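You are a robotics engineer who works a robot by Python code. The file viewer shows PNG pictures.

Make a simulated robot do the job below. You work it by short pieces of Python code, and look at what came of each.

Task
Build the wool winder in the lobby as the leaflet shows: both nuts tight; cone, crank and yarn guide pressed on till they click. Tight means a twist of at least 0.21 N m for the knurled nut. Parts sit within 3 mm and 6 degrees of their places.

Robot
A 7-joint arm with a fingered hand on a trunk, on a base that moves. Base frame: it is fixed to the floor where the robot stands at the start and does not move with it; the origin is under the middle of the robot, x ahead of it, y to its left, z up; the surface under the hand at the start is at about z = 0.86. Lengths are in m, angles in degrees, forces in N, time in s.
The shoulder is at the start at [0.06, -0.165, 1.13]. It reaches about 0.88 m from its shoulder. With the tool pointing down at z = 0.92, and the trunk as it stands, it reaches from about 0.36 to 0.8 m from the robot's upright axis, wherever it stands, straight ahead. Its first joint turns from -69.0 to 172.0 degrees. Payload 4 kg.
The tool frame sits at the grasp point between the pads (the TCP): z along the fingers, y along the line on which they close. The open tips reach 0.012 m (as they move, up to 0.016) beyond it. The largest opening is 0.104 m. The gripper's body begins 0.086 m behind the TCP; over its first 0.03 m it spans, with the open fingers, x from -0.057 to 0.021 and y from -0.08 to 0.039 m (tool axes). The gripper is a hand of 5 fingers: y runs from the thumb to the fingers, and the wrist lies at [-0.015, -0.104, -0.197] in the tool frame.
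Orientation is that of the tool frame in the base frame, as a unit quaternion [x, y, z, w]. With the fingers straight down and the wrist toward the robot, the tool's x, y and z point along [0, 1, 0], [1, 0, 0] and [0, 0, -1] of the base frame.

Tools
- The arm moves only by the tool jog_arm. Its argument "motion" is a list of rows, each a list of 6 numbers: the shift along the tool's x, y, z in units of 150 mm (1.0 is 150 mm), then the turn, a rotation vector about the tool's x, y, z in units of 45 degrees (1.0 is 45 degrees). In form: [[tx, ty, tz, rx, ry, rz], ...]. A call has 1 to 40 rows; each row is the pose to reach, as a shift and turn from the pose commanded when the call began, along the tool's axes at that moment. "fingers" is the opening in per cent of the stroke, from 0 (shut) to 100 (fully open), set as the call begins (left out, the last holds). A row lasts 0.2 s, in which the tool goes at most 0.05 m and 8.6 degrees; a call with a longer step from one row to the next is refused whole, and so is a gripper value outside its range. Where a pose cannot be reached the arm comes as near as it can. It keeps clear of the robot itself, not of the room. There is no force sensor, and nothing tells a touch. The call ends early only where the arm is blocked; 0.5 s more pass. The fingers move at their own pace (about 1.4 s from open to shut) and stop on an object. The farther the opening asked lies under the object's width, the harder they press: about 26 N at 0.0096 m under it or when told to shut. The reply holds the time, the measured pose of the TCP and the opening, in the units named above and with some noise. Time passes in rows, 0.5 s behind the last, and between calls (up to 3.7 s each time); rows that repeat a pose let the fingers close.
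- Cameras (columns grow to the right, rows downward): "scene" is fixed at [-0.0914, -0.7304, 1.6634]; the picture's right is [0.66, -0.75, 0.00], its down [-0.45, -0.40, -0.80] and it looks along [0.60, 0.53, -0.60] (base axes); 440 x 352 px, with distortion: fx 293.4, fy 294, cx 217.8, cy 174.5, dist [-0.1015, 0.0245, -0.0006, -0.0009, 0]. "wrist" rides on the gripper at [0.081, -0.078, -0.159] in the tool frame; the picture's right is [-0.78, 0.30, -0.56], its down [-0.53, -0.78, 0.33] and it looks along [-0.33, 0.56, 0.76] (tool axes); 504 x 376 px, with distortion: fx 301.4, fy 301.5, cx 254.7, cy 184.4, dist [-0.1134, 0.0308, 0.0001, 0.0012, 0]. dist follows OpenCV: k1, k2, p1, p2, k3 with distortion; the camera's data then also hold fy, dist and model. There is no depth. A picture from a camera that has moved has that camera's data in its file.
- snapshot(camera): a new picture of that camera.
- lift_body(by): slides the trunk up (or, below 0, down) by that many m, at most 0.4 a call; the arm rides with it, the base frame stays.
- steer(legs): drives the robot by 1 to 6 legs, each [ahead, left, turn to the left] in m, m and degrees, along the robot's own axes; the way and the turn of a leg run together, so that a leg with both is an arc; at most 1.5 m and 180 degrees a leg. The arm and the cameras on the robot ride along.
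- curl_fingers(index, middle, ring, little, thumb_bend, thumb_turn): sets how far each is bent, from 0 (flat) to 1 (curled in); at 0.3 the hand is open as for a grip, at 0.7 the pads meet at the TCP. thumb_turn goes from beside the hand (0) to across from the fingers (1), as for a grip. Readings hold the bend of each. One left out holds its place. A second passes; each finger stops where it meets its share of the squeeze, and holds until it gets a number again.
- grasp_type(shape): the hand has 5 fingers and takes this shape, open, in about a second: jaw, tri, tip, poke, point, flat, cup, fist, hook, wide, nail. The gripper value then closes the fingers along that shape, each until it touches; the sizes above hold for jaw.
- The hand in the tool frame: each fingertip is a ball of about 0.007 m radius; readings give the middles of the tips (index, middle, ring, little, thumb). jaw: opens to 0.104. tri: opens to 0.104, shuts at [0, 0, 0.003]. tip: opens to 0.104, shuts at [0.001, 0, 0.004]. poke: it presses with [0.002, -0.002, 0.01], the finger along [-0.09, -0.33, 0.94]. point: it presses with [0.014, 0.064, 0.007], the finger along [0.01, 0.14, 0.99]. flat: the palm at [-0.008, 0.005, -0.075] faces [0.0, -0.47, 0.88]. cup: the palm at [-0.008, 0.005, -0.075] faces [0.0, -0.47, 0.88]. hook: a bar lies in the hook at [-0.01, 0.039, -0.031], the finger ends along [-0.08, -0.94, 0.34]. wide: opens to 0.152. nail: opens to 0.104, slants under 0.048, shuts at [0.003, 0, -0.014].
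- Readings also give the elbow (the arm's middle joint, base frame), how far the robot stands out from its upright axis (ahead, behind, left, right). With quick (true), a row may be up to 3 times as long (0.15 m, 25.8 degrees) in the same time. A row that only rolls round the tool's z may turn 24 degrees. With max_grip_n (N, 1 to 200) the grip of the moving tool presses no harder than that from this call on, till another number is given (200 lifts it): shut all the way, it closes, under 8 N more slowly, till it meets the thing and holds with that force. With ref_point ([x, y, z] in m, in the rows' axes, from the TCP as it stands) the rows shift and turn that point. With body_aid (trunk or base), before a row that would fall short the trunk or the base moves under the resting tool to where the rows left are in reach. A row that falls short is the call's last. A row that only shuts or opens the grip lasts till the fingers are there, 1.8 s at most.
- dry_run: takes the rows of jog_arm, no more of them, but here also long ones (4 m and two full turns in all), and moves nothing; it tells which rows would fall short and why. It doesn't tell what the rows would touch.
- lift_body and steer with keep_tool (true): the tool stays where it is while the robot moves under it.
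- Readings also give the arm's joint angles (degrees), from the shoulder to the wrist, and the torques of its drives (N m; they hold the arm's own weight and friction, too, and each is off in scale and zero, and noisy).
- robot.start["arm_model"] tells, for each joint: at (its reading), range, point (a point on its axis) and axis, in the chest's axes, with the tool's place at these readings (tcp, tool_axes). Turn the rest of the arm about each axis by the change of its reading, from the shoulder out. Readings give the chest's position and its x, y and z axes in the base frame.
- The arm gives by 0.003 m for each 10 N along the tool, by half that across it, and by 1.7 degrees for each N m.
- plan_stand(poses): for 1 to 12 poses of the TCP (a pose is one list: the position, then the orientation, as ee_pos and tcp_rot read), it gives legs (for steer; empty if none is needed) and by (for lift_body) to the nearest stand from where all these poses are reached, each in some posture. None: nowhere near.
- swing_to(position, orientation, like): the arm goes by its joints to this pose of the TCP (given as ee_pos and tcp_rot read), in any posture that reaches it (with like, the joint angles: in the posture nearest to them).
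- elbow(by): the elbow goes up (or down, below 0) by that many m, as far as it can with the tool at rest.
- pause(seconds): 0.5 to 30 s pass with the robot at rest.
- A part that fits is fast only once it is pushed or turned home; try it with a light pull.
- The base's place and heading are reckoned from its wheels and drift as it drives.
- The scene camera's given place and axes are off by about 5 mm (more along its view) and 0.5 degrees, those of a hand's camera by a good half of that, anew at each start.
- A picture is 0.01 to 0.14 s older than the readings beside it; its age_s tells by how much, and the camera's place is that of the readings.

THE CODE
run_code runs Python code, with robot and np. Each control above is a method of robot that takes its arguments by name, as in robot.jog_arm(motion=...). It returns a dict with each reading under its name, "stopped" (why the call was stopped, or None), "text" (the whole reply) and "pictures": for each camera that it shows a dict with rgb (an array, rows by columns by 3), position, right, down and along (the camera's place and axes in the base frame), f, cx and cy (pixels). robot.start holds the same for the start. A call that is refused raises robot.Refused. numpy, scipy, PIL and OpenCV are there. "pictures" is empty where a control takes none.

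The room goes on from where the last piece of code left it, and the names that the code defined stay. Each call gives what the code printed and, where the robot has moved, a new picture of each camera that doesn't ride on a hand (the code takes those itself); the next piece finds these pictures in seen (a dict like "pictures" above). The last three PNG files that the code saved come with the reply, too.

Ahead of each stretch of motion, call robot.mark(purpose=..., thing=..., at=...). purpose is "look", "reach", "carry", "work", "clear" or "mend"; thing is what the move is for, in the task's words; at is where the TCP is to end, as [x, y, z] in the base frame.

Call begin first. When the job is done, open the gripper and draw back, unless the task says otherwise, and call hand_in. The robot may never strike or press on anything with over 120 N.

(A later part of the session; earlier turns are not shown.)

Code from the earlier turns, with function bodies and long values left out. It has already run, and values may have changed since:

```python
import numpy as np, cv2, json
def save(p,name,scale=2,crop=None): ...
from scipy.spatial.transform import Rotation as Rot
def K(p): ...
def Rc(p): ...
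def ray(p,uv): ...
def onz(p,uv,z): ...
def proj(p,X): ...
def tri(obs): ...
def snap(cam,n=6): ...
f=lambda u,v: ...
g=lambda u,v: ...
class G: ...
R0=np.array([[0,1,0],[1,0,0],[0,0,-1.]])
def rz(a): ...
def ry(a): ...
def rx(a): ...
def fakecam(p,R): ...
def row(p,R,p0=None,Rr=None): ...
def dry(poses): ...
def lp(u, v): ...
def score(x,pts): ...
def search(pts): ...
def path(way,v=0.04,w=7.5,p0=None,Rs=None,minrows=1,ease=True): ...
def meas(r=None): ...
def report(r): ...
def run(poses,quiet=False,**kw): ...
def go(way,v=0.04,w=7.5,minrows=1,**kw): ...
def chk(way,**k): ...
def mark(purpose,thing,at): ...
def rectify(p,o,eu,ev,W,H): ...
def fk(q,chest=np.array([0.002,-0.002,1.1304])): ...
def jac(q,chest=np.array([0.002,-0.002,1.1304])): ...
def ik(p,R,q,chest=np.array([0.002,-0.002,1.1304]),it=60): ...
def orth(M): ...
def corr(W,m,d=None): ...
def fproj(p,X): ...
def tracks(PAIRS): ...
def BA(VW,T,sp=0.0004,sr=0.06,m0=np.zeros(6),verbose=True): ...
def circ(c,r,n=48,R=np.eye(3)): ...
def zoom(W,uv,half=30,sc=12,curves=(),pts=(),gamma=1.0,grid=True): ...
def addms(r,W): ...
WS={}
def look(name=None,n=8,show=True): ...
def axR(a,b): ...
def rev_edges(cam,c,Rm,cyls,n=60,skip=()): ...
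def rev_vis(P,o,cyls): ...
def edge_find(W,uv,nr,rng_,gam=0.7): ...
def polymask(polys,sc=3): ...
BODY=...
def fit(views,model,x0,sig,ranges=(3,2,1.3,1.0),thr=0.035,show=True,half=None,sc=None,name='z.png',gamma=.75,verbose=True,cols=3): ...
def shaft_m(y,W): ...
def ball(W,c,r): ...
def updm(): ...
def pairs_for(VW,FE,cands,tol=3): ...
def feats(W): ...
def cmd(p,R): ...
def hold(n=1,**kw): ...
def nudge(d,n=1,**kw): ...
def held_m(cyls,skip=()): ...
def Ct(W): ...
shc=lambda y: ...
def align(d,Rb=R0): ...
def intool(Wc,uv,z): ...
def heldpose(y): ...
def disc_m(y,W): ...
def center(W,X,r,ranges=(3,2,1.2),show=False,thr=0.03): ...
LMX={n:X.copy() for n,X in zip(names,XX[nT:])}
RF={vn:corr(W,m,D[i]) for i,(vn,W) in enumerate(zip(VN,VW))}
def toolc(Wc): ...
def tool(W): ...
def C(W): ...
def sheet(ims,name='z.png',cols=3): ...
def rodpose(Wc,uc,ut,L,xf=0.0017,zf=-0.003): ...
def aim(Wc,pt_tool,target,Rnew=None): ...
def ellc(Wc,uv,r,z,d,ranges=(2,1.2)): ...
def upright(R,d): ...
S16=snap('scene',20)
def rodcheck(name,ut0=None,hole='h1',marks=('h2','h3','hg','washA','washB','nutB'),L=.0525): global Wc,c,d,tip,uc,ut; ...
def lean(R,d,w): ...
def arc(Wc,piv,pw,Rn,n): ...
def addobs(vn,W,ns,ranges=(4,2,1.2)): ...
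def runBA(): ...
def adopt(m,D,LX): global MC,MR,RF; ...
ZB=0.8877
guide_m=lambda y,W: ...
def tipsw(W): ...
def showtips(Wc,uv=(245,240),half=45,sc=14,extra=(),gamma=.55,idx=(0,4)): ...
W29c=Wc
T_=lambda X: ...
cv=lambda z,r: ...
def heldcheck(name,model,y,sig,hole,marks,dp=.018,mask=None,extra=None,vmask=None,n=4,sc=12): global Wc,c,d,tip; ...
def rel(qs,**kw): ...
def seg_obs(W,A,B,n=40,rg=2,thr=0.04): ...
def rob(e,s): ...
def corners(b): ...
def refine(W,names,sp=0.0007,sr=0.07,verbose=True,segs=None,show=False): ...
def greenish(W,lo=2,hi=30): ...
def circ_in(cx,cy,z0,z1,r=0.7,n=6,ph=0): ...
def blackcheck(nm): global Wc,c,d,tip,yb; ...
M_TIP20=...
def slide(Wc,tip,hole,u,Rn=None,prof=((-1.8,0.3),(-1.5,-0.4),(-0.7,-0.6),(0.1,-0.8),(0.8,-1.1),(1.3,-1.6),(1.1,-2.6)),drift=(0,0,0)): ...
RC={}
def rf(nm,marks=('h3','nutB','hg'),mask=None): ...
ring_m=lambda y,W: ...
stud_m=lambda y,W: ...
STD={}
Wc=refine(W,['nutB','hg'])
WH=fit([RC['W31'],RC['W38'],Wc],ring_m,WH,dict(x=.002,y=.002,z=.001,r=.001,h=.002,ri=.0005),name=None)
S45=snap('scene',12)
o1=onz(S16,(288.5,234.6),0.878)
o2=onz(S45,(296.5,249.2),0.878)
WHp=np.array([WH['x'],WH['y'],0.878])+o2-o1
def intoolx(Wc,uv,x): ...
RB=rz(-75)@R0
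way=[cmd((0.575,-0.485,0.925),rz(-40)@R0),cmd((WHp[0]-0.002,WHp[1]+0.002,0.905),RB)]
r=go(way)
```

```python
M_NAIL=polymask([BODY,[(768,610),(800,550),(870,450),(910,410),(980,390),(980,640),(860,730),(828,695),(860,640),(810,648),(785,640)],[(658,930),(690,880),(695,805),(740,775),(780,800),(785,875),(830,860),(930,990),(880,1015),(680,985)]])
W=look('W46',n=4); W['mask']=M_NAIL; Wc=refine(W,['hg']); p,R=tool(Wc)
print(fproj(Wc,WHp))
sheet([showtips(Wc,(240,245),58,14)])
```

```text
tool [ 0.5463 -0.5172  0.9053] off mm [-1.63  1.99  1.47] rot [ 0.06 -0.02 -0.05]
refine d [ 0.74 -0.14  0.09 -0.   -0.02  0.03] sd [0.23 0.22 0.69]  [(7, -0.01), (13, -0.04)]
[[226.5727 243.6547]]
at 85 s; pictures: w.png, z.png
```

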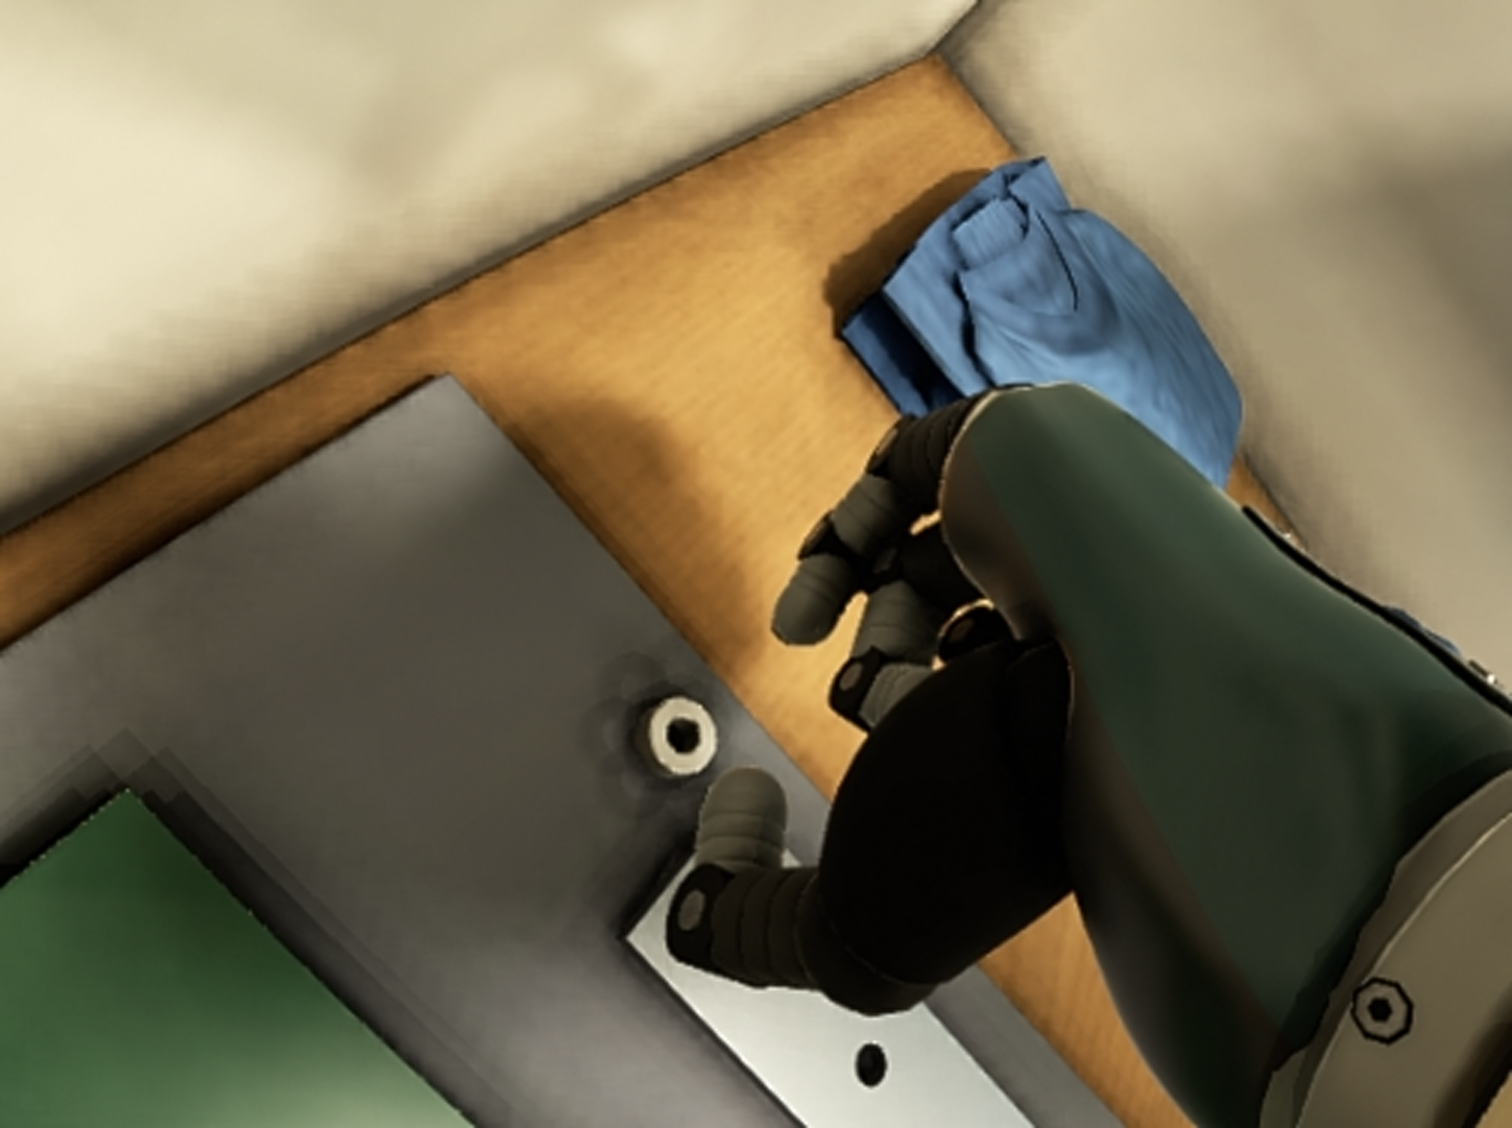

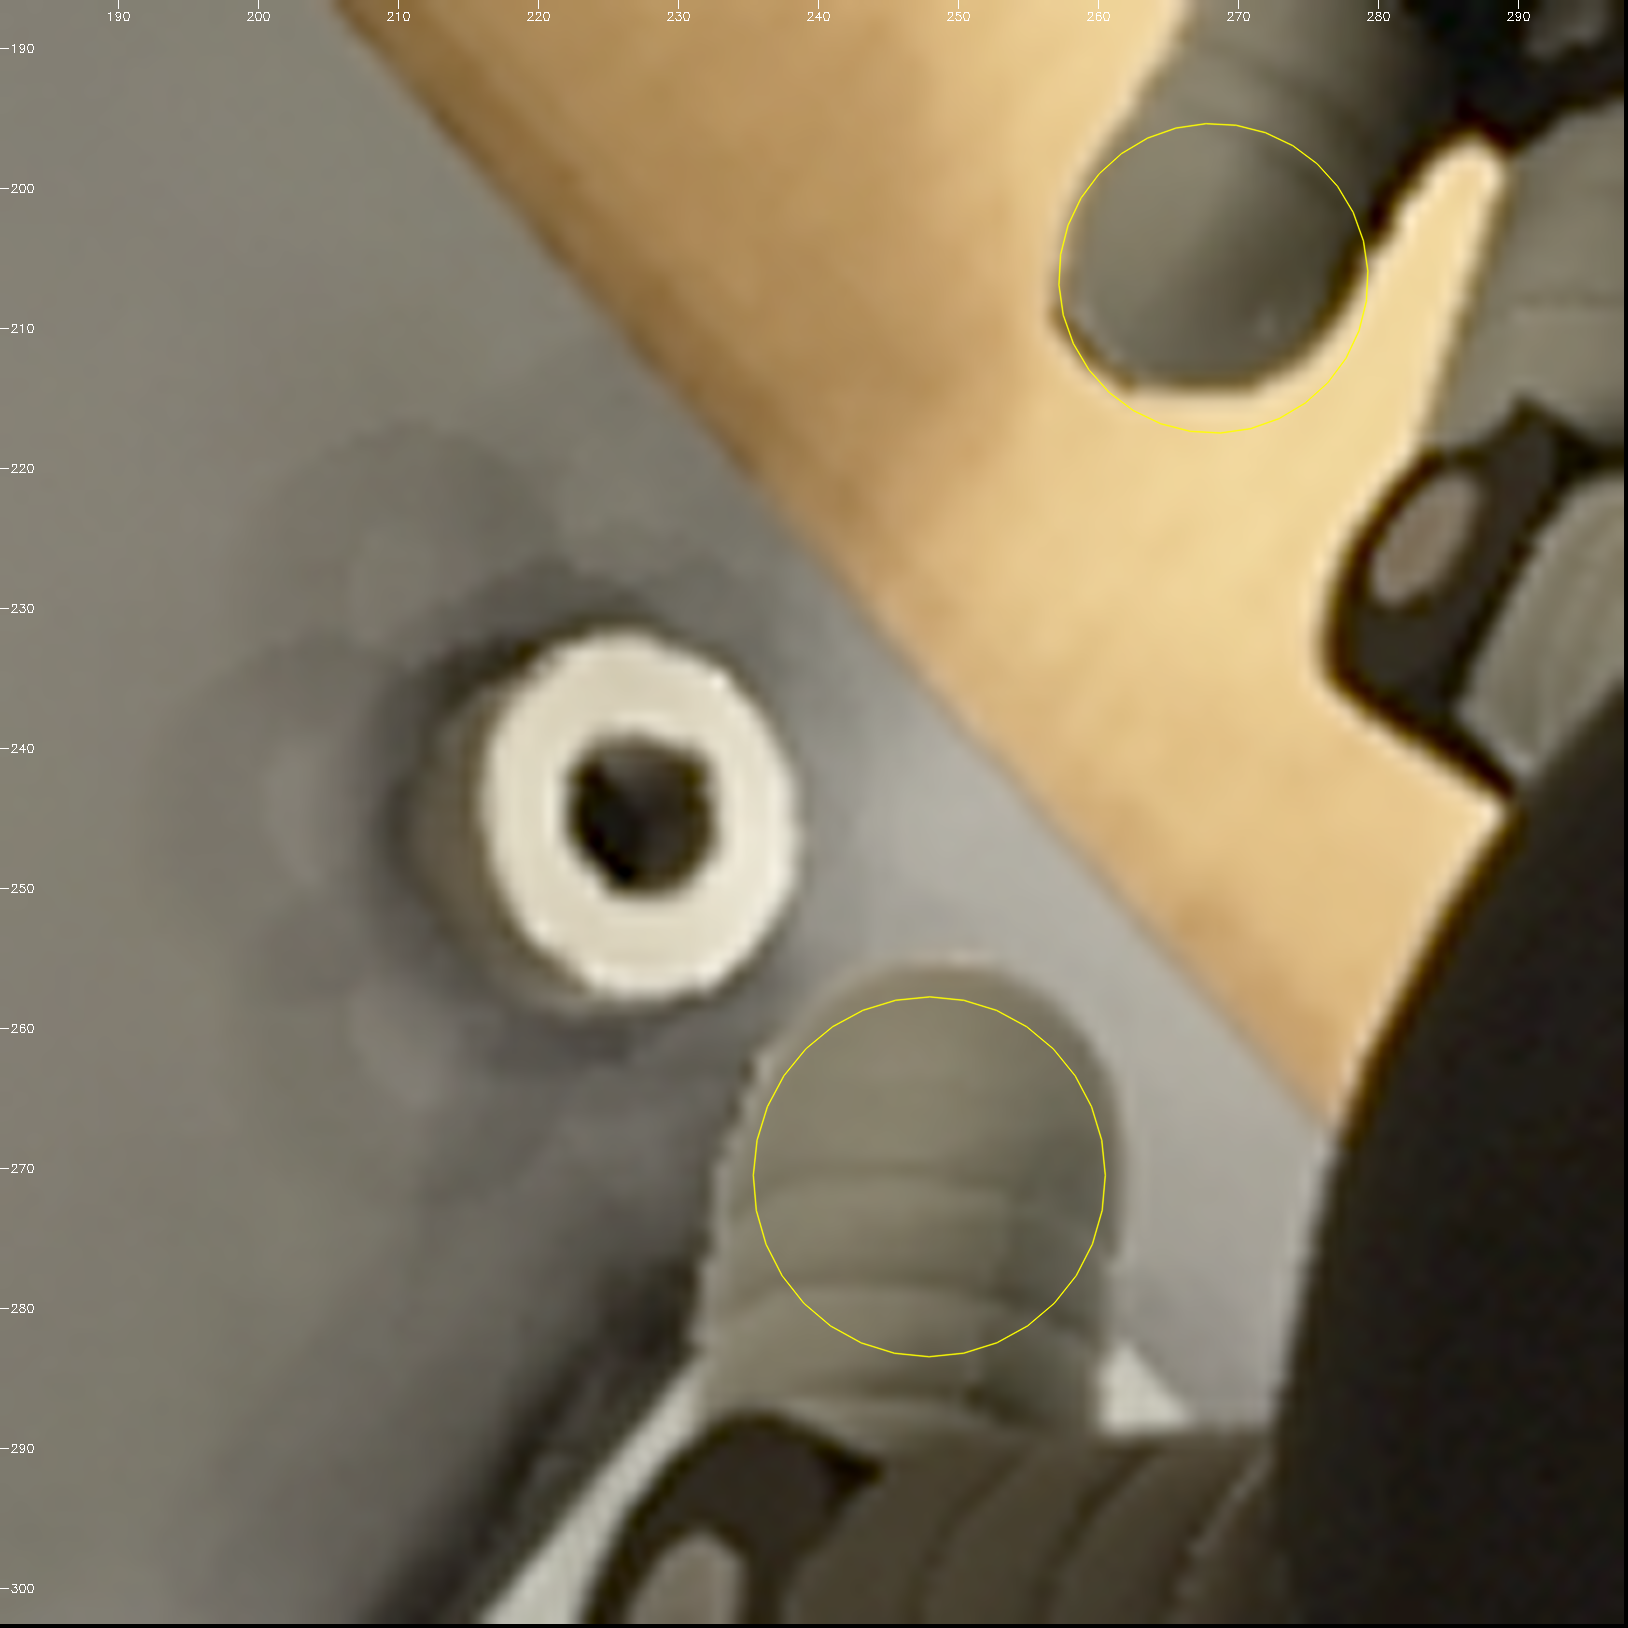

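```python
WH=fit([Wc],ring_m,dict(WH,x=WHp[0],y=WHp[1],z=0.8700,h=.008),dict(x=.002,y=.002,r=.0005,h=.0003,ri=.0005),name=None)
print(G.last['fingertips'])
X=np.array([WH['x'],WH['y'],0.870])
pc=aim(Wc,np.array([0.0025,0.0,-0.0062]),X,RB)
r=run(path([(pc[0]+[0,0,0.012],pc[1]),(pc[0]+[0,0,0.003],pc[1])],v=0.015)+[pc]); print(r['fingertips'],r['joint torques'],WS['W46']['r']['joint torques'])
W=look('W47',n=3,show=False); W['mask']=M_NAIL; Wc=refine(W,['hg']); p,R=tool(Wc)
y=fit([Wc],ring_m,WH,dict(x=.002,y=.002),name=None)
print('ring in tool',R.T@(np.array([y['x'],y['y'],0.870])-p),'off',(p-G.p)*1e3)
sheet([showtips(Wc,(255,240),45,14)])
```

```text
x=549.06(0.09) y=-519.44(0.14) r=9.02(0.05) h=7.94(0.25) ri=4.25(0.06) n [142] rms 0.32
[[0.0021, 0.0212, -0.014], [-0.0094, -0.0028, -0.0469], [-0.0253, -0.0067, -0.0559], [-0.0364, -0.0086, -0.0615], [0.0017, -0.0226, -0.0146]]
t 86.7 stop None pos [ 0.5455 -0.5217  0.8653] err mm [-1.9  0.2  3. ] rot [-0.  -0.2  0. ] gap 0.0294 q [86.3, 64.4, -115.5, 78.2, 53.3, -66.3, 106.9]
[[0.0021, 0.0212, -0.014], [-0.0094, -0.0028, -0.0469], [-0.0253, -0.0067, -0.0559], [-0.0364, -0.0086, -0.0615], [0.0017, -0.0226, -0.0146]] [13.35, 0.59, 5.61, -1.07, -0.62, -0.17, 0.04] [13.22, -0.22, 6.37, -0.73, -0.54, -0.18, -0.01]
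tool [ 0.5454 -0.5205  0.8651] off mm [-2.05  1.37  2.81] rot [ 0.2  -0.03  0.03]
refine d [0. 0. 0. 0. 0. 0.] sd [0.7 0.7 0.7]  []
x=549.08(0.05) y=-520.89(0.05) n [146] rms 0.37
ring in tool [ 0.0035  0.0013 -0.0049] off [-2.0473  1.3714  2.8126]
at 87 s; pictures: scene, z.png
```

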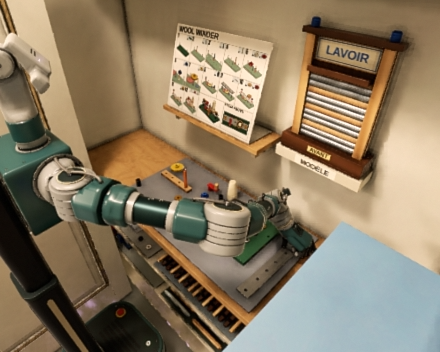

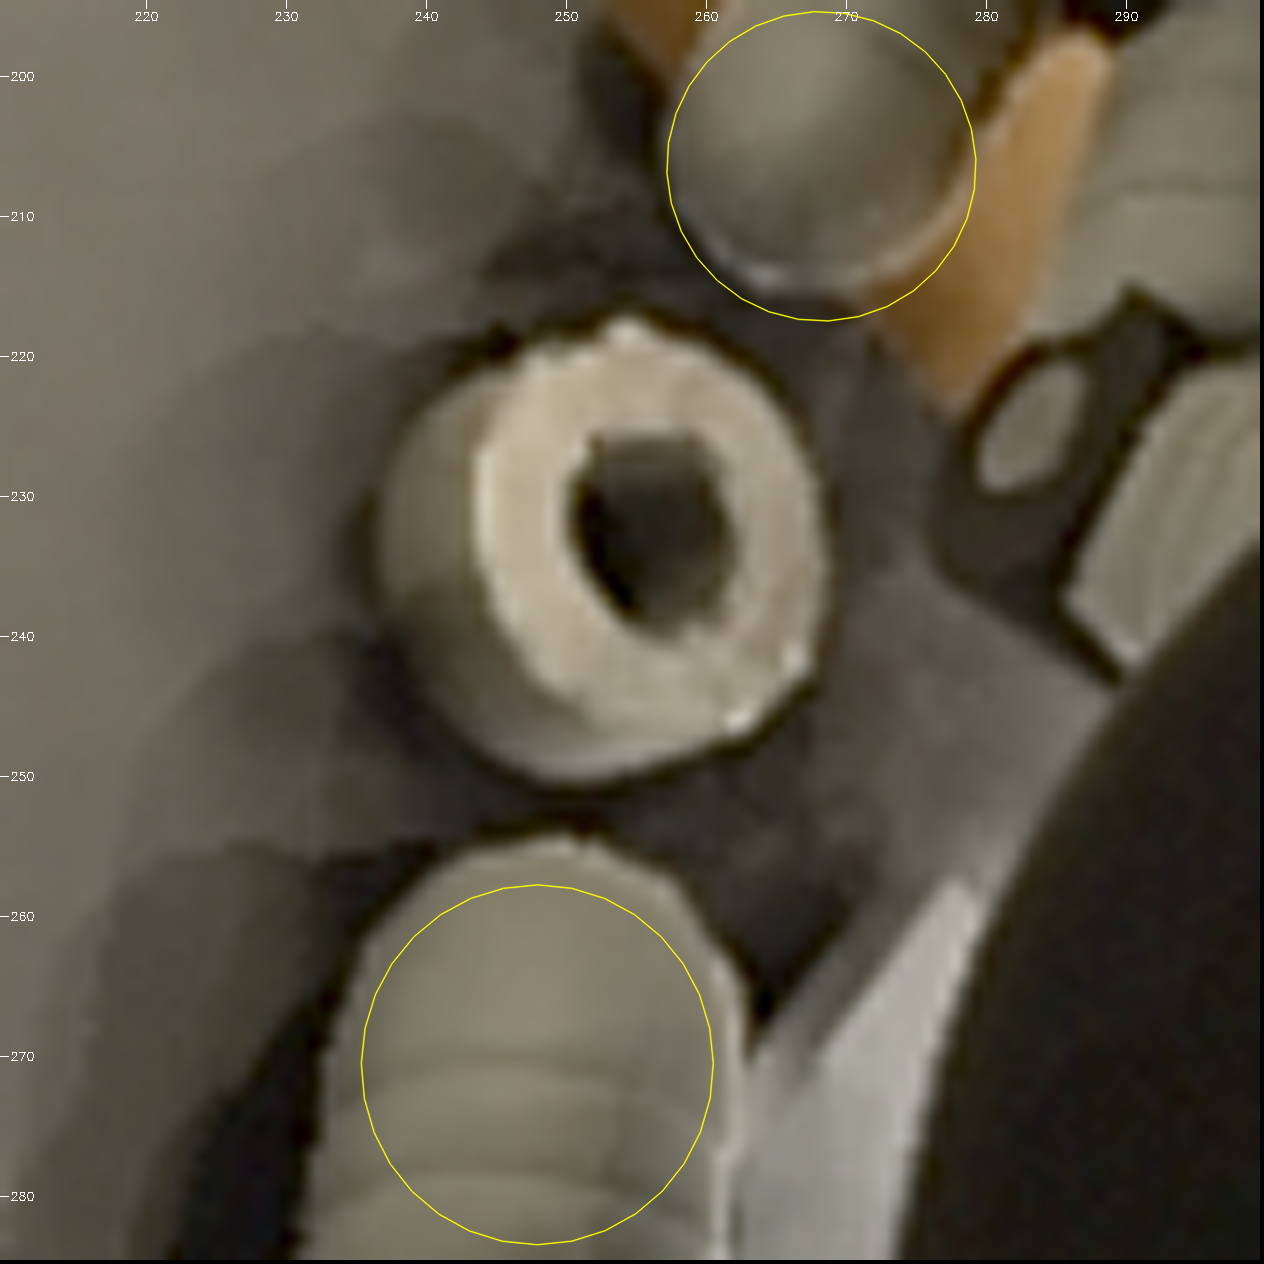

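```python
r=run([(G.p+RB@np.array([0.0012,0.0005,0.0006]),G.R)]); 
r=hold(1,fingers=0,max_grip_n=5); print(r['fingertips'],r['joint torques'])
W=look('W48',n=3,show=False); W['mask']=M_NAIL; Wc=C(W); p,R=tool(Wc)
sheet([showtips(Wc,(255,240),45,14)])
```

```text
t 87.2 stop None pos [ 0.5476 -0.5223  0.8629] err mm [-1.1 -0.2  1.2] rot [-0.  -0.2  0. ] gap 0.0294 q [86.1, 64.0, -115.4, 77.5, 53.5, -66.1, 106.7]
t 88.7 stop None pos [ 0.5473 -0.5225  0.8632] err mm [-1.4 -0.4  1.5] rot [-0.  -0.2  0. ] gap 0.0112 q [86.1, 64.1, -115.5, 77.6, 53.5, -66.1, 106.7]
[[0.0029, 0.0121, -0.0131], [-0.009, -0.0034, -0.0519], [-0.0245, -0.0068, -0.0594], [-0.0354, -0.0077, -0.0659], [0.0038, -0.0154, -0.0149]] [13.88, 0.99, 5.7, -0.34, -0.52, -0.25, -0.03]
tool [ 0.5482 -0.5206  0.8643] off mm [-0.5   1.43  2.62] rot [ 0.06 -0.05 -0.04]
at 89 s; pictures: scene, z.png
```

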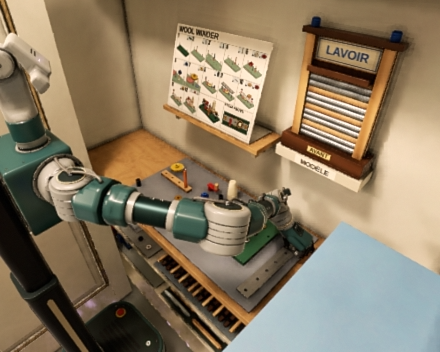

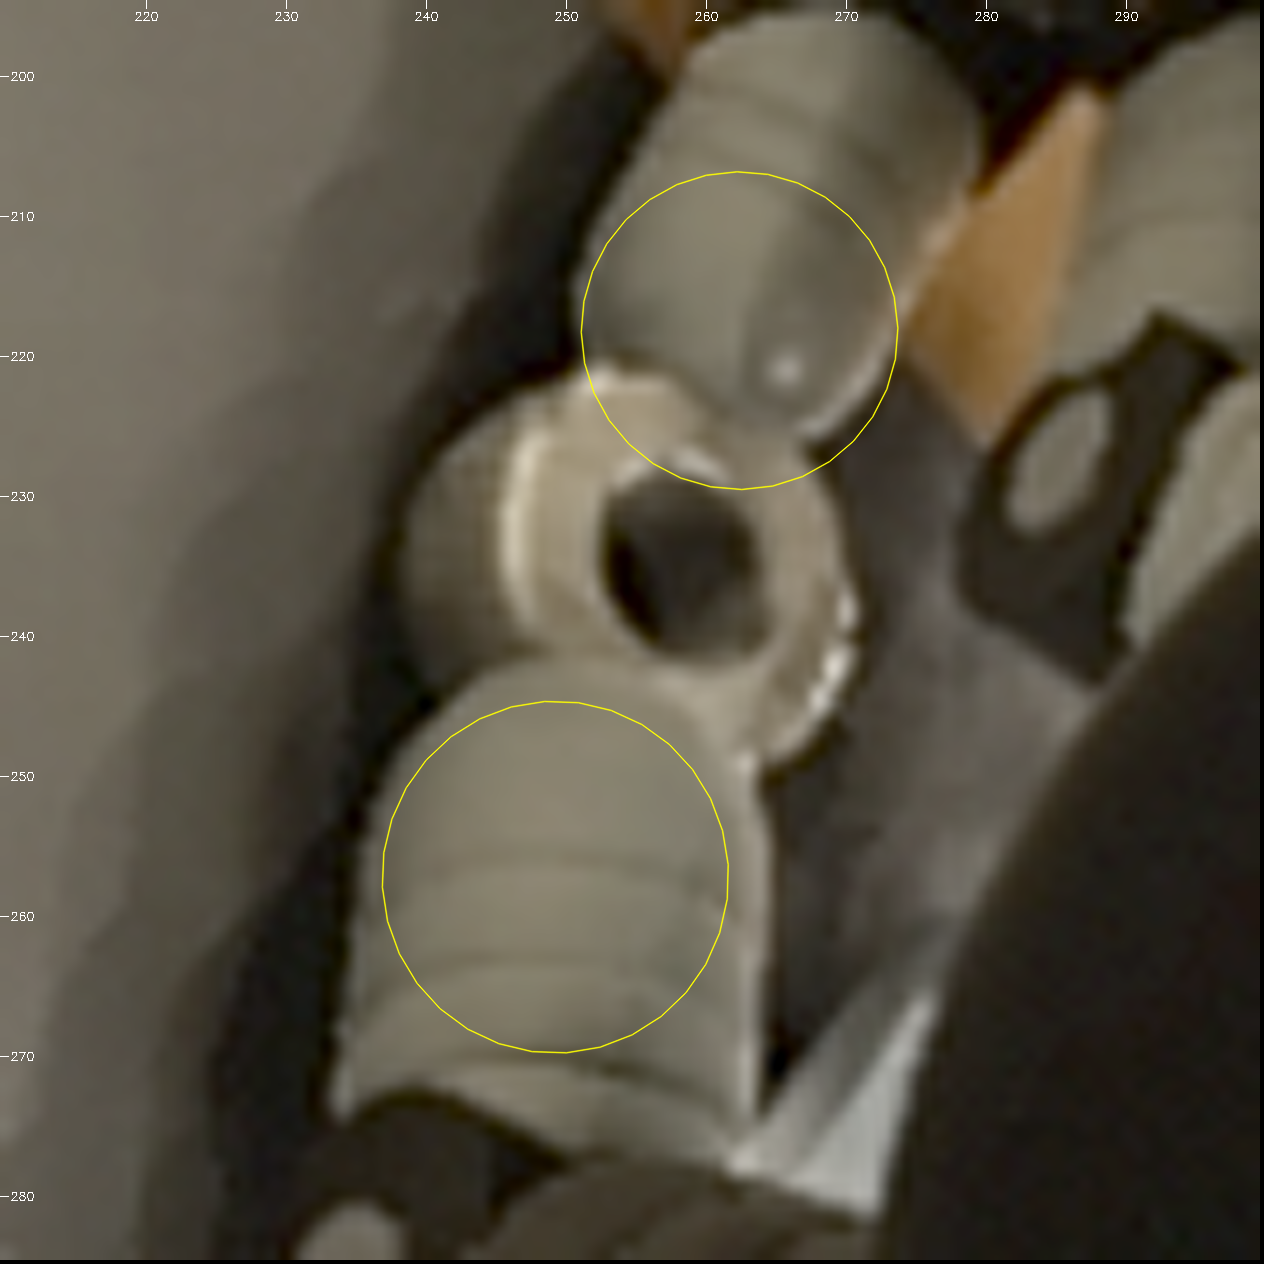

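```python
mark('carry','white spacer',(0.5514,-0.3787,0.94))
r=rel([(0,0,6),(0,0,14),(0,0,22),(0,0,30)]); print(r['fingertips'])
W=look('W49',n=3,show=False); W['mask']=M_NAIL; Wc=C(W); p,R=tool(Wc)
sheet([showtips(Wc,(255,240),45,14)])
```

```text
t 90.0 stop None pos [ 0.5482 -0.522   0.8935] err mm [-0.5  0.1  1.8] rot [-0.  -0.2  0. ] gap 0.0107 q [88.9, 66.0, -113.8, 80.1, 53.9, -69.6, 104.3]
[[0.0029, 0.0121, -0.0131], [-0.0088, -0.0035, -0.0558], [-0.0245, -0.0057, -0.0636], [-0.0363, -0.0068, -0.0692], [0.0038, -0.0154, -0.0149]]
tool [ 0.5474 -0.5196  0.8933] off mm [-1.36  2.52  1.63] rot [ 0.07  0.06 -0.01]
at 90 s; pictures: scene, z.png
```

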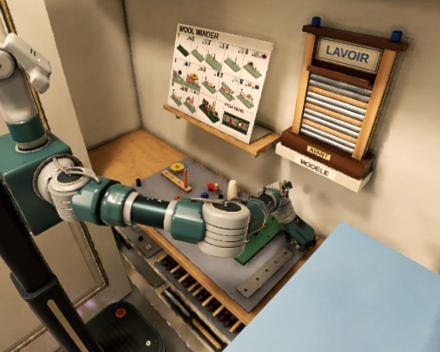

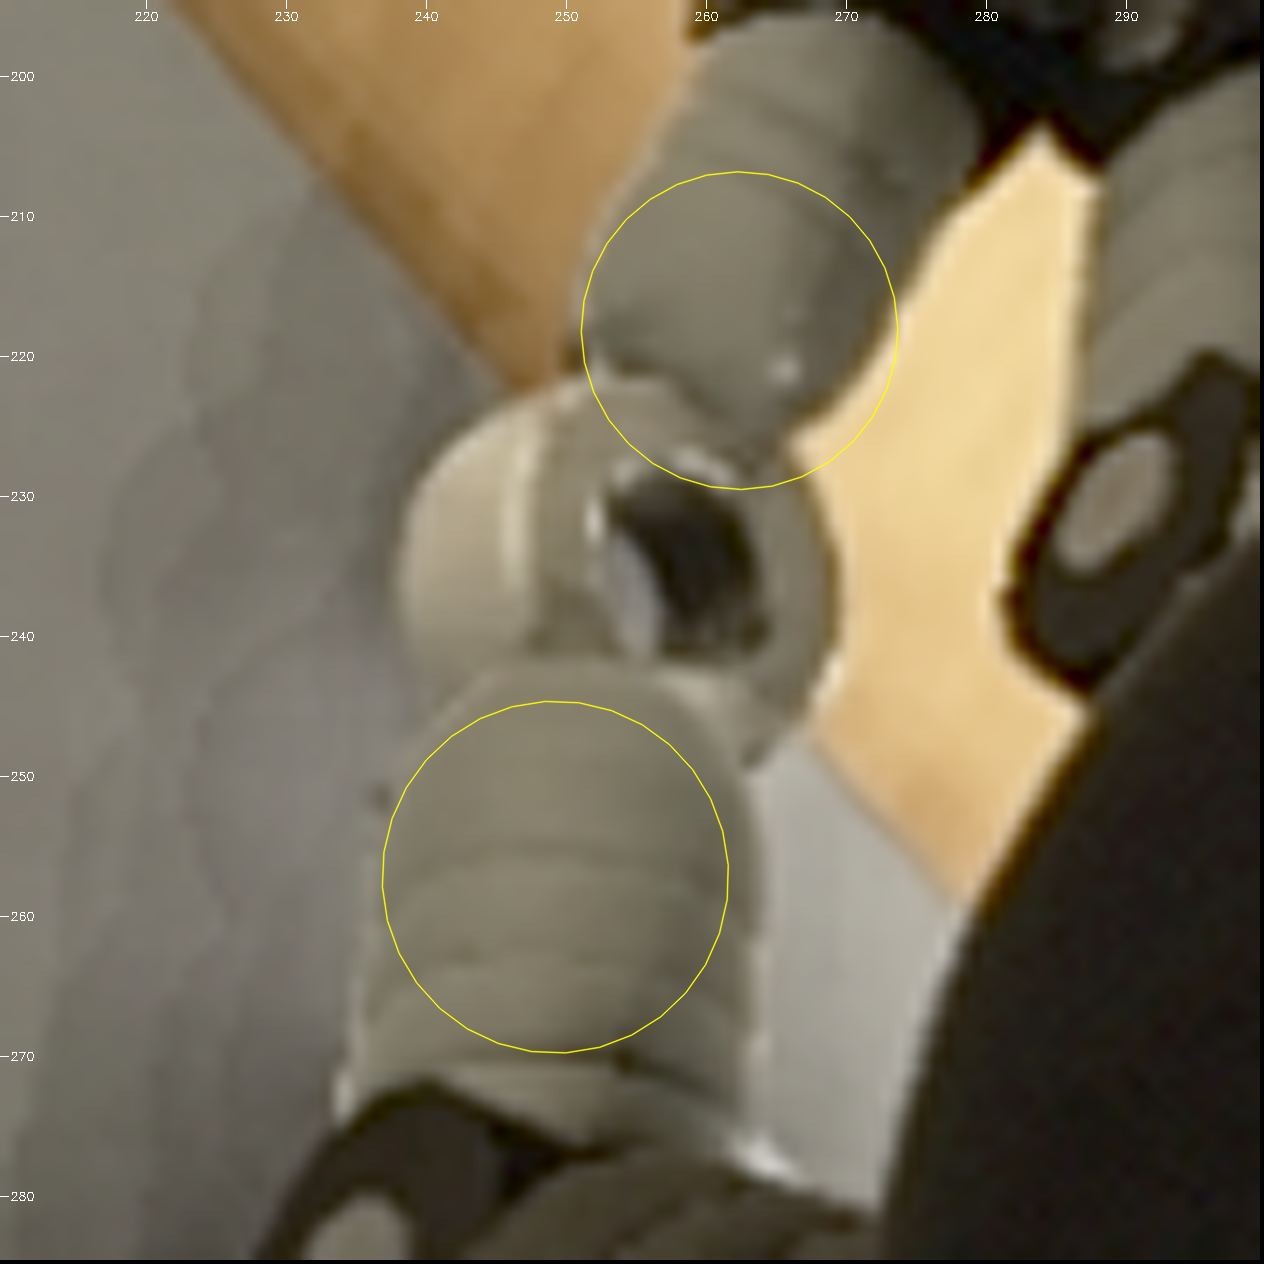

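```python
M_N2=polymask([BODY,[(750,650),(780,590),(850,470),(910,410),(980,390),(980,640),(865,735),(842,715),(860,650),(810,680),(790,682),(770,662)],[(690,850),(705,760),(735,725),(770,722),(792,750),(795,830),(830,820),(930,990),(700,920)]])
Wc['mask']=M_N2
hw=held_m(lambda y:[(y['r'],0,y['r'],y['h'],y['ri'])])
yw=fit([Wc],hw,dict(x=.0035,y=-.0005,z=-.006,a=0,b=0,r=.009,h=.008,ri=.00425),dict(x=.0015,y=.0015,z=.0007,a=.05,b=.05),name=None,sc=14); ims=G.ims
W45c=refine(WS['W45'],['nutB','hg'],verbose=False); W45c['mask']=M_NAIL
sh2=lambda y,W:[((y['x'],y['y'],ZB),axR(y['a'],y['b']),[(y['rc'],0,y['rc'],y['hc']),(y['r'],y['hc'],y['r'],y['L']-.001)],())]
RC['W44']['mask']=M_TIP20; RC['W38']['mask']=M_TIP20
SP={}
for n,h,L,vs in [('brass','h3',.0705,[RC['W44'],W45c]),('black','h2',.040,[RC['W38'],RC['W44'],RC['W42'],W45c]),('steel','h1',.0565,[RF['W26'],RC['W31'],RC['W38']])]:
    SP[n]=fit(vs,sh2,dict(x=LMX[h][0],y=LMX[h][1],a=0,b=0,rc=.009,hc=.004,r=.004,L=L),dict(x=.001,y=.001,L=.002,hc=.001,rc=.0003,r=.0003),name=None); ims+=G.ims[:2] if n=='steel' else G.ims[-2:]
    print(n,(np.array([SP[n]['x'],SP[n]['y']])-LMX[h][:2])*1e3)
sheet(ims)
```

```text
x=2.71(0.33) y=-0.06(0.39) z=-5.93(0.60) a=4.55(22.21) b=-30.20(15.39) n [79] rms 0.38
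x=551.79(0.04) y=-378.90(0.03) L=71.71(0.13) hc=4.53(0.21) rc=8.82(0.04) r=3.99(0.02) n [132, 178] rms 0.42
brass [ 0.3382 -0.1245]
x=507.20(0.02) y=-375.87(0.03) L=41.11(0.11) hc=4.22(0.17) rc=8.94(0.02) r=3.85(0.02) n [89, 190, 156, 130] rms 0.4
black [-0.271   0.2054]
x=463.03(0.02) y=-373.15(0.08) L=58.07(0.14) hc=5.22(0.17) rc=8.92(0.03) r=4.02(0.03) n [185, 200, 122] rms 0.34
steel [-0.339   0.2384]
at 90 s; pictures: z.png
```

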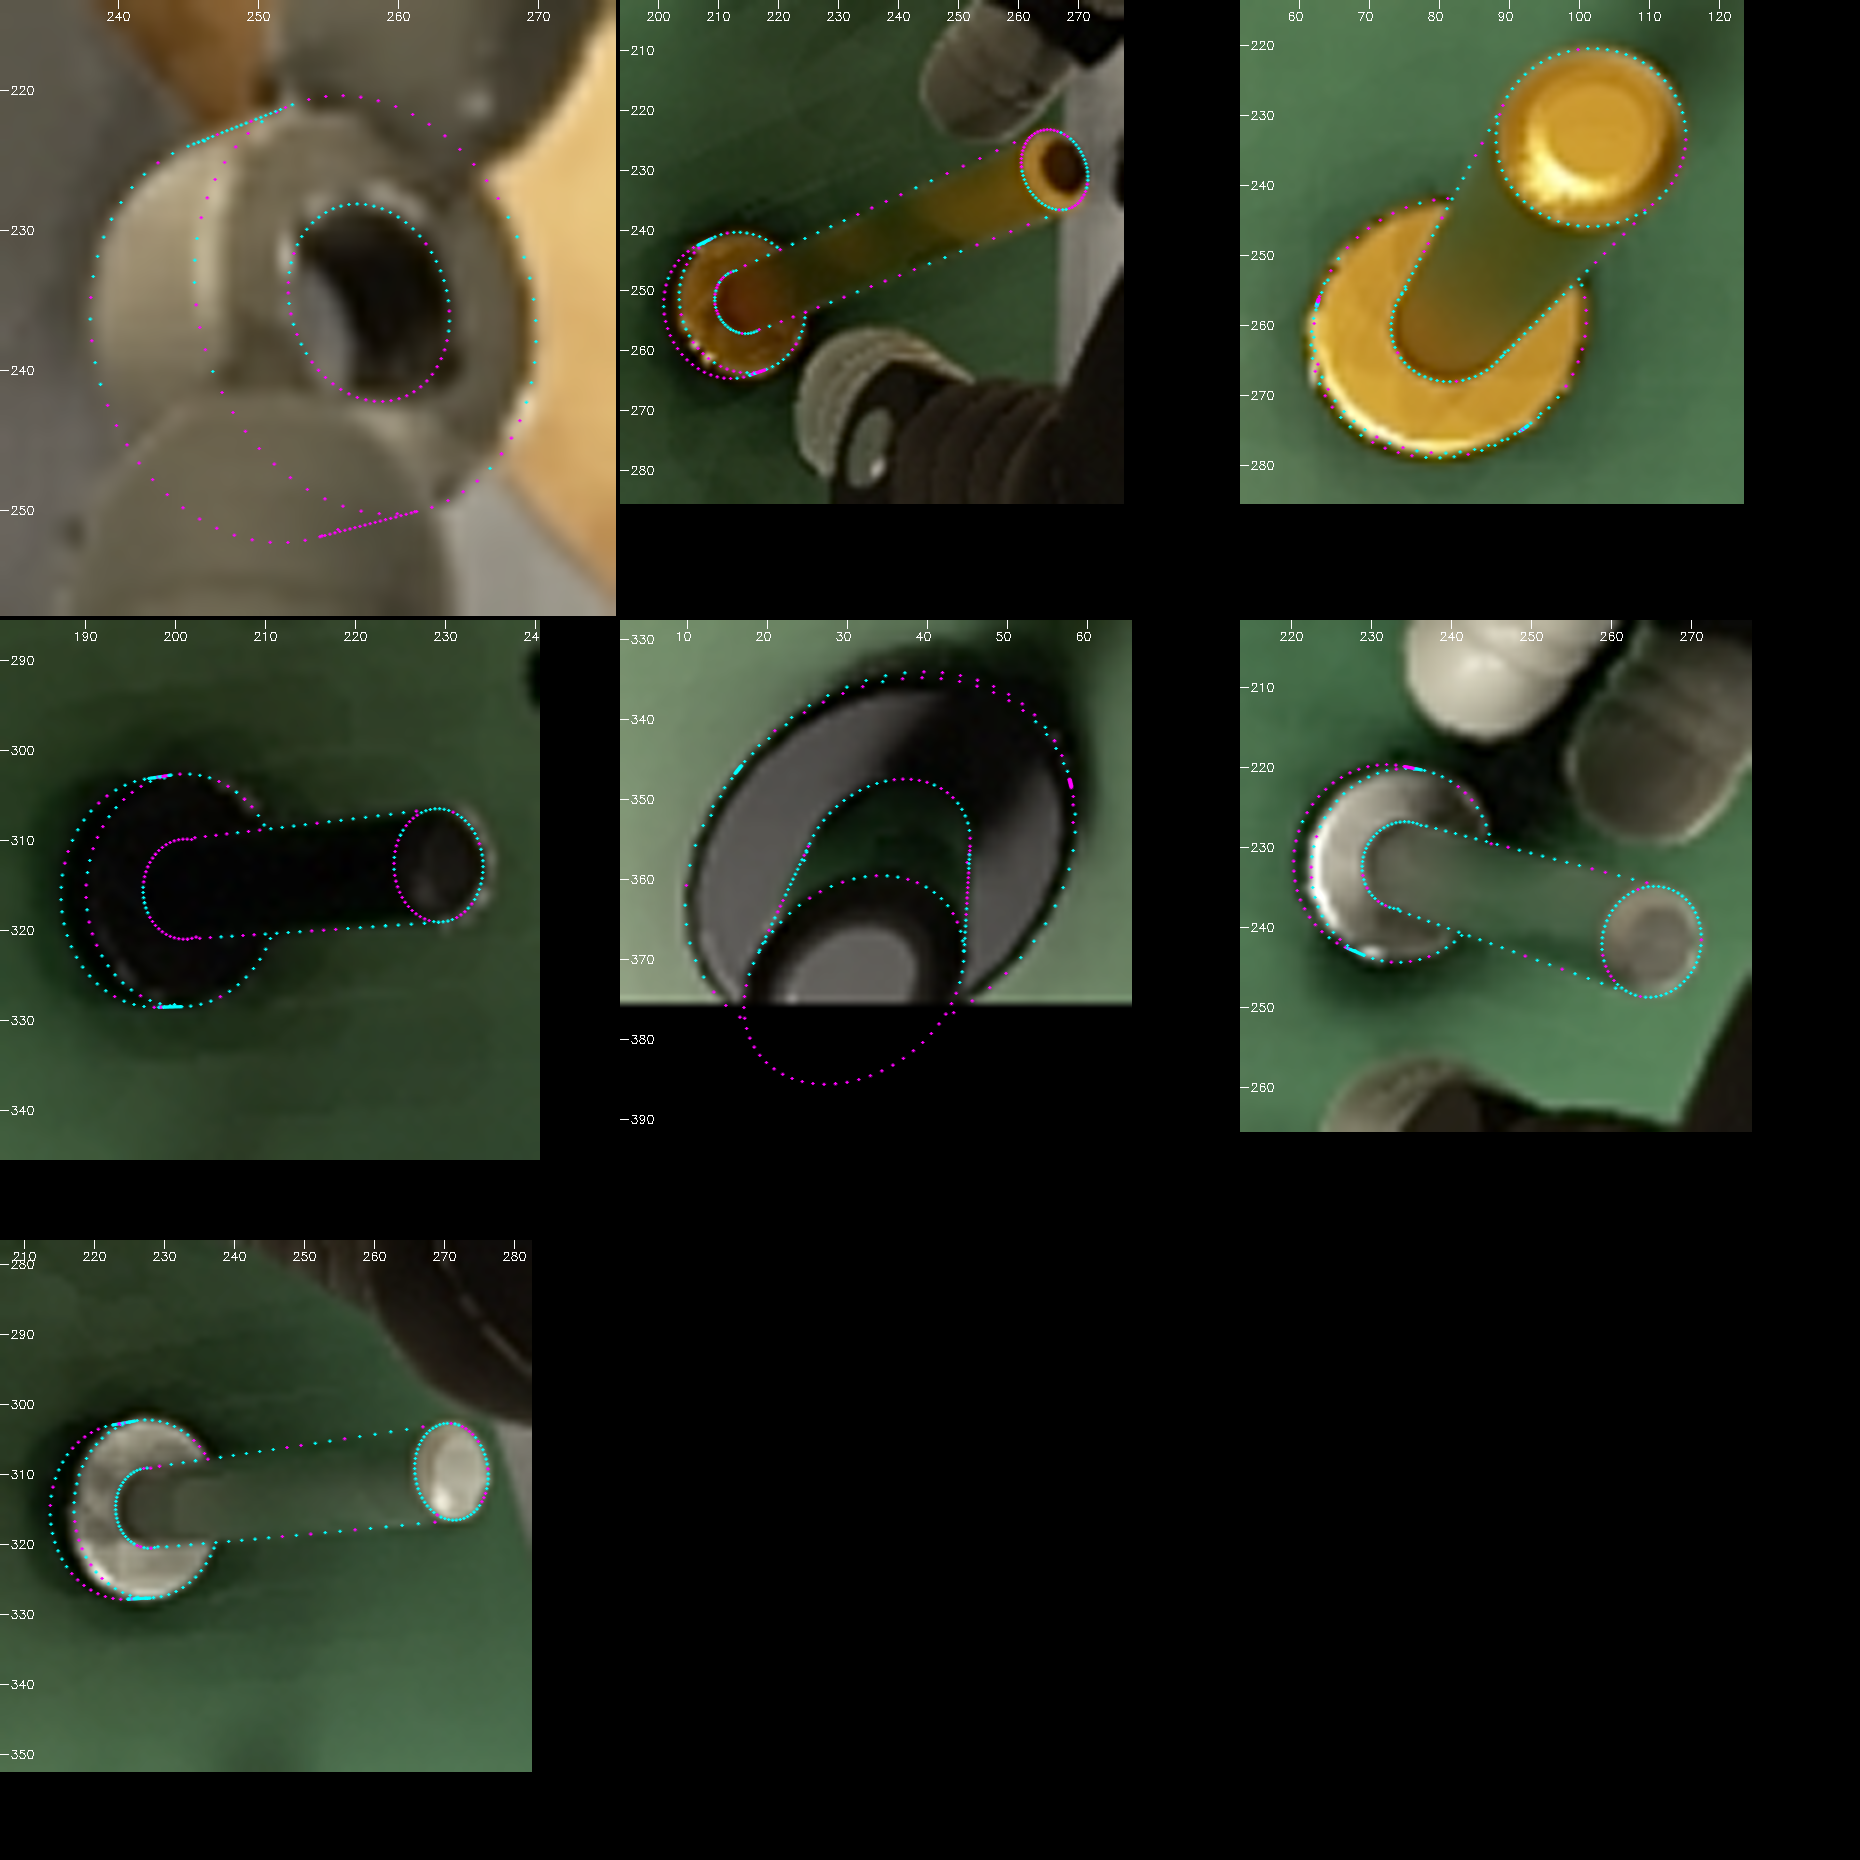

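```python
TOP={n:np.array([SP[n]['x'],SP[n]['y'],ZB+SP[n]['L']]) for n in SP}
for n in STD: TOP[n]=np.array([STD[n]['x'],STD[n]['y'],ZB+0.058])
c,d=heldpose(yw); tip=c
u=np.array([0,1.,0]); RP=rz(-42)@R0; Rh=lean(RP,d,u*0.04+[0,0,-1])
G.off=np.array([-0.4e-3,1.6e-3,1.6e-3]); G.rfix=Rot.from_rotvec(np.radians([-0.1,-0.05,0.0])).as_matrix()
tgt=TOP['brass']-u*0.001+[0,0,0.004]-Rh@tip
way=[cmd((0.549,-0.51,0.94),rz(-70)@R0),cmd((0.549,-0.44,0.98),rz(-55)@R0),cmd(tgt+[0,-0.003,0.016],Rh),cmd(tgt+[0,0,0.004],Rh)]
r=chk(way,v=0.03)
if 'every row is in reach' in r['text']:
    r=run(path(way,v=0.03)+[cmd(tgt,Rh)]); print(r['fingertips'])
```

```text
8 every row is in reach

t 92.2 stop None pos [ 0.5485 -0.3833  0.9567] err mm [-1.8  0.2  0.8] rot [-0.1  0.1 -0.1] gap 0.0106 q [99.6, 69.6, -114.5, 104.1, 52.0, -69.2, 88.2]
[[0.0029, 0.0121, -0.0131], [-0.0088, -0.0035, -0.0558], [-0.0245, -0.0057, -0.0636], [-0.0363, -0.0068, -0.0692], [0.0038, -0.0154, -0.0149]]
at 92 s; pictures: scene
```

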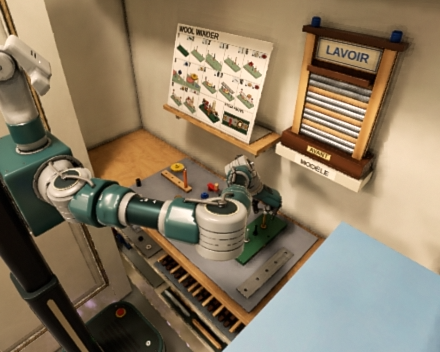

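```python
def ringcheck(name,model,y,sig,top,marks,mask,n=4,sc=14,half=32,vmask=None,ranges=(3,2,1.3,1),thr=0.035):
    global Wc,c,d,tip
    W=look(name,n=n,show=False); W['mask']=mask if vmask is None else vmask; Wc=refine(W,marks); Wc['mask']=mask
    y=fit([Wc],model,y,sig,name=None,sc=sc,ranges=ranges,thr=thr)
    c,d=heldpose(y); tip=c; p,R=tool(Wc); print('p',p*1e3,'off',(p-G.p)*1e3,'ring-top',(p+R@tip-top)*1e3,'dir',R@d)
    mg=(255,0,255)
    sheet([G.ims[0],zoom(Wc,fproj(Wc,top-[0,0,.012])[0],half,int(900/2/half),[(circ(top-[0,0,z],.004),mg) for z in (.001,.025,.04)],gamma=.55)])
    return y
SGR=dict(x=.001,y=.001,z=.0003,a=.03,b=.03)
yw=ringcheck('W50',hw,yw,SGR,TOP['brass'],['nutB','hg'],M_N2)
```

```text
tool [ 0.5469 -0.3815  0.957 ] off mm [-3.42  1.96  1.09] rot [-0.    0.14 -0.32]
refine d [ 1.02  0.57 -0.13  0.01  0.02  0.05] sd [0.28 0.26 0.27] {'nutB': [0.0, -0.2]} [(21, -0.11), (21, 0.1), (10, -0.16)]
x=2.76(0.17) y=-0.05(0.20) z=-5.89(0.28) a=16.96(17.14) b=-34.47(13.17) n [84] rms 0.38
p [ 547.9535 -380.9132  956.8186] off [-2.3682  2.5521  0.9453] ring-top [-1.8969 -0.0371  3.2967] dir [-0.0098  0.0533 -0.9985]
at 92 s; pictures: z.png
```

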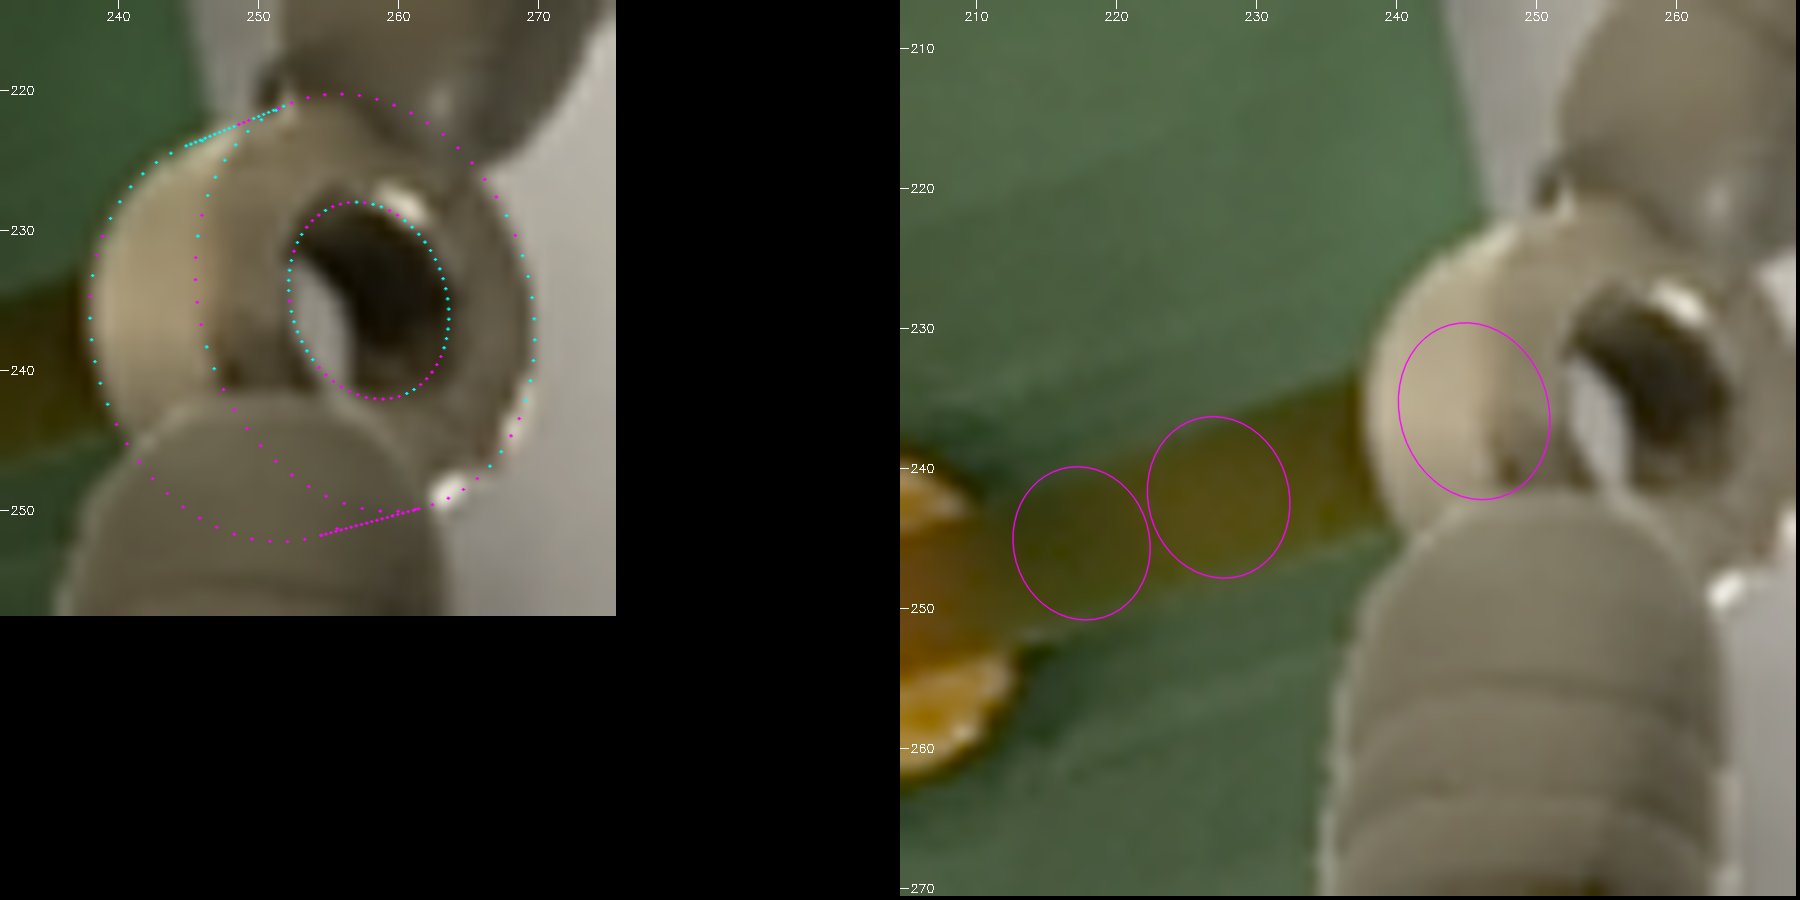

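```python
import inspect
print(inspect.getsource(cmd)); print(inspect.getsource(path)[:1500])
yw=ringcheck('W51',hw,yw,SGR,TOP['brass'],['nutB','hg'],M_N2)
save(WS['W51'],'w.png',3)
```

```text
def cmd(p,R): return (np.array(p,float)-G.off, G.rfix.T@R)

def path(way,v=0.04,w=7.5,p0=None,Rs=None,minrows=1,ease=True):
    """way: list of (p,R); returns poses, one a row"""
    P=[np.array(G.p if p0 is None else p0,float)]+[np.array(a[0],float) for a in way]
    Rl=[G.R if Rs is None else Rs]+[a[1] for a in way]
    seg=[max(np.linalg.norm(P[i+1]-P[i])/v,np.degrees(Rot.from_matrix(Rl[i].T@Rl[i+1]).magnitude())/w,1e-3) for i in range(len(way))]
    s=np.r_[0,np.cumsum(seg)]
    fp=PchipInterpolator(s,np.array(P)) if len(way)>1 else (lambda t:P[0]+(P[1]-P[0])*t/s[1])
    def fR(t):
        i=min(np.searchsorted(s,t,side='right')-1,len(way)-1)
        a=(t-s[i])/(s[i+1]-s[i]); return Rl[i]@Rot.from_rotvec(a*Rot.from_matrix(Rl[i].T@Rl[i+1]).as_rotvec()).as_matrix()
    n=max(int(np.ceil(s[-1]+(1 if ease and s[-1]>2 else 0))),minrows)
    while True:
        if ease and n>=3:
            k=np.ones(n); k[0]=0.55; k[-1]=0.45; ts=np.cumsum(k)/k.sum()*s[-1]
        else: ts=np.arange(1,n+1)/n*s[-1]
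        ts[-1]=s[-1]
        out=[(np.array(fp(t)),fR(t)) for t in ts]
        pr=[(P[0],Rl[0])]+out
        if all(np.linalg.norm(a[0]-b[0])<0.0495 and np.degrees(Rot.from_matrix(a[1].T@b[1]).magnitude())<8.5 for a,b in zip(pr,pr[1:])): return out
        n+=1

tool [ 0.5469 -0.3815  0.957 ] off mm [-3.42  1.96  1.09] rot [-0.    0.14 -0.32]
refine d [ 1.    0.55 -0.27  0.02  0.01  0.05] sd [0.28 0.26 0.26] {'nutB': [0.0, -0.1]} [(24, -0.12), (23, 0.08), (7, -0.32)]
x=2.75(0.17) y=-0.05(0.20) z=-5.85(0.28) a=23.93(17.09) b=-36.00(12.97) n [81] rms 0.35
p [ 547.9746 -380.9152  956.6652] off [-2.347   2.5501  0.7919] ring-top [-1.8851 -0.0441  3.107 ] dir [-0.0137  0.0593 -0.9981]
at 92 s; pictures: z.png, w.png
```

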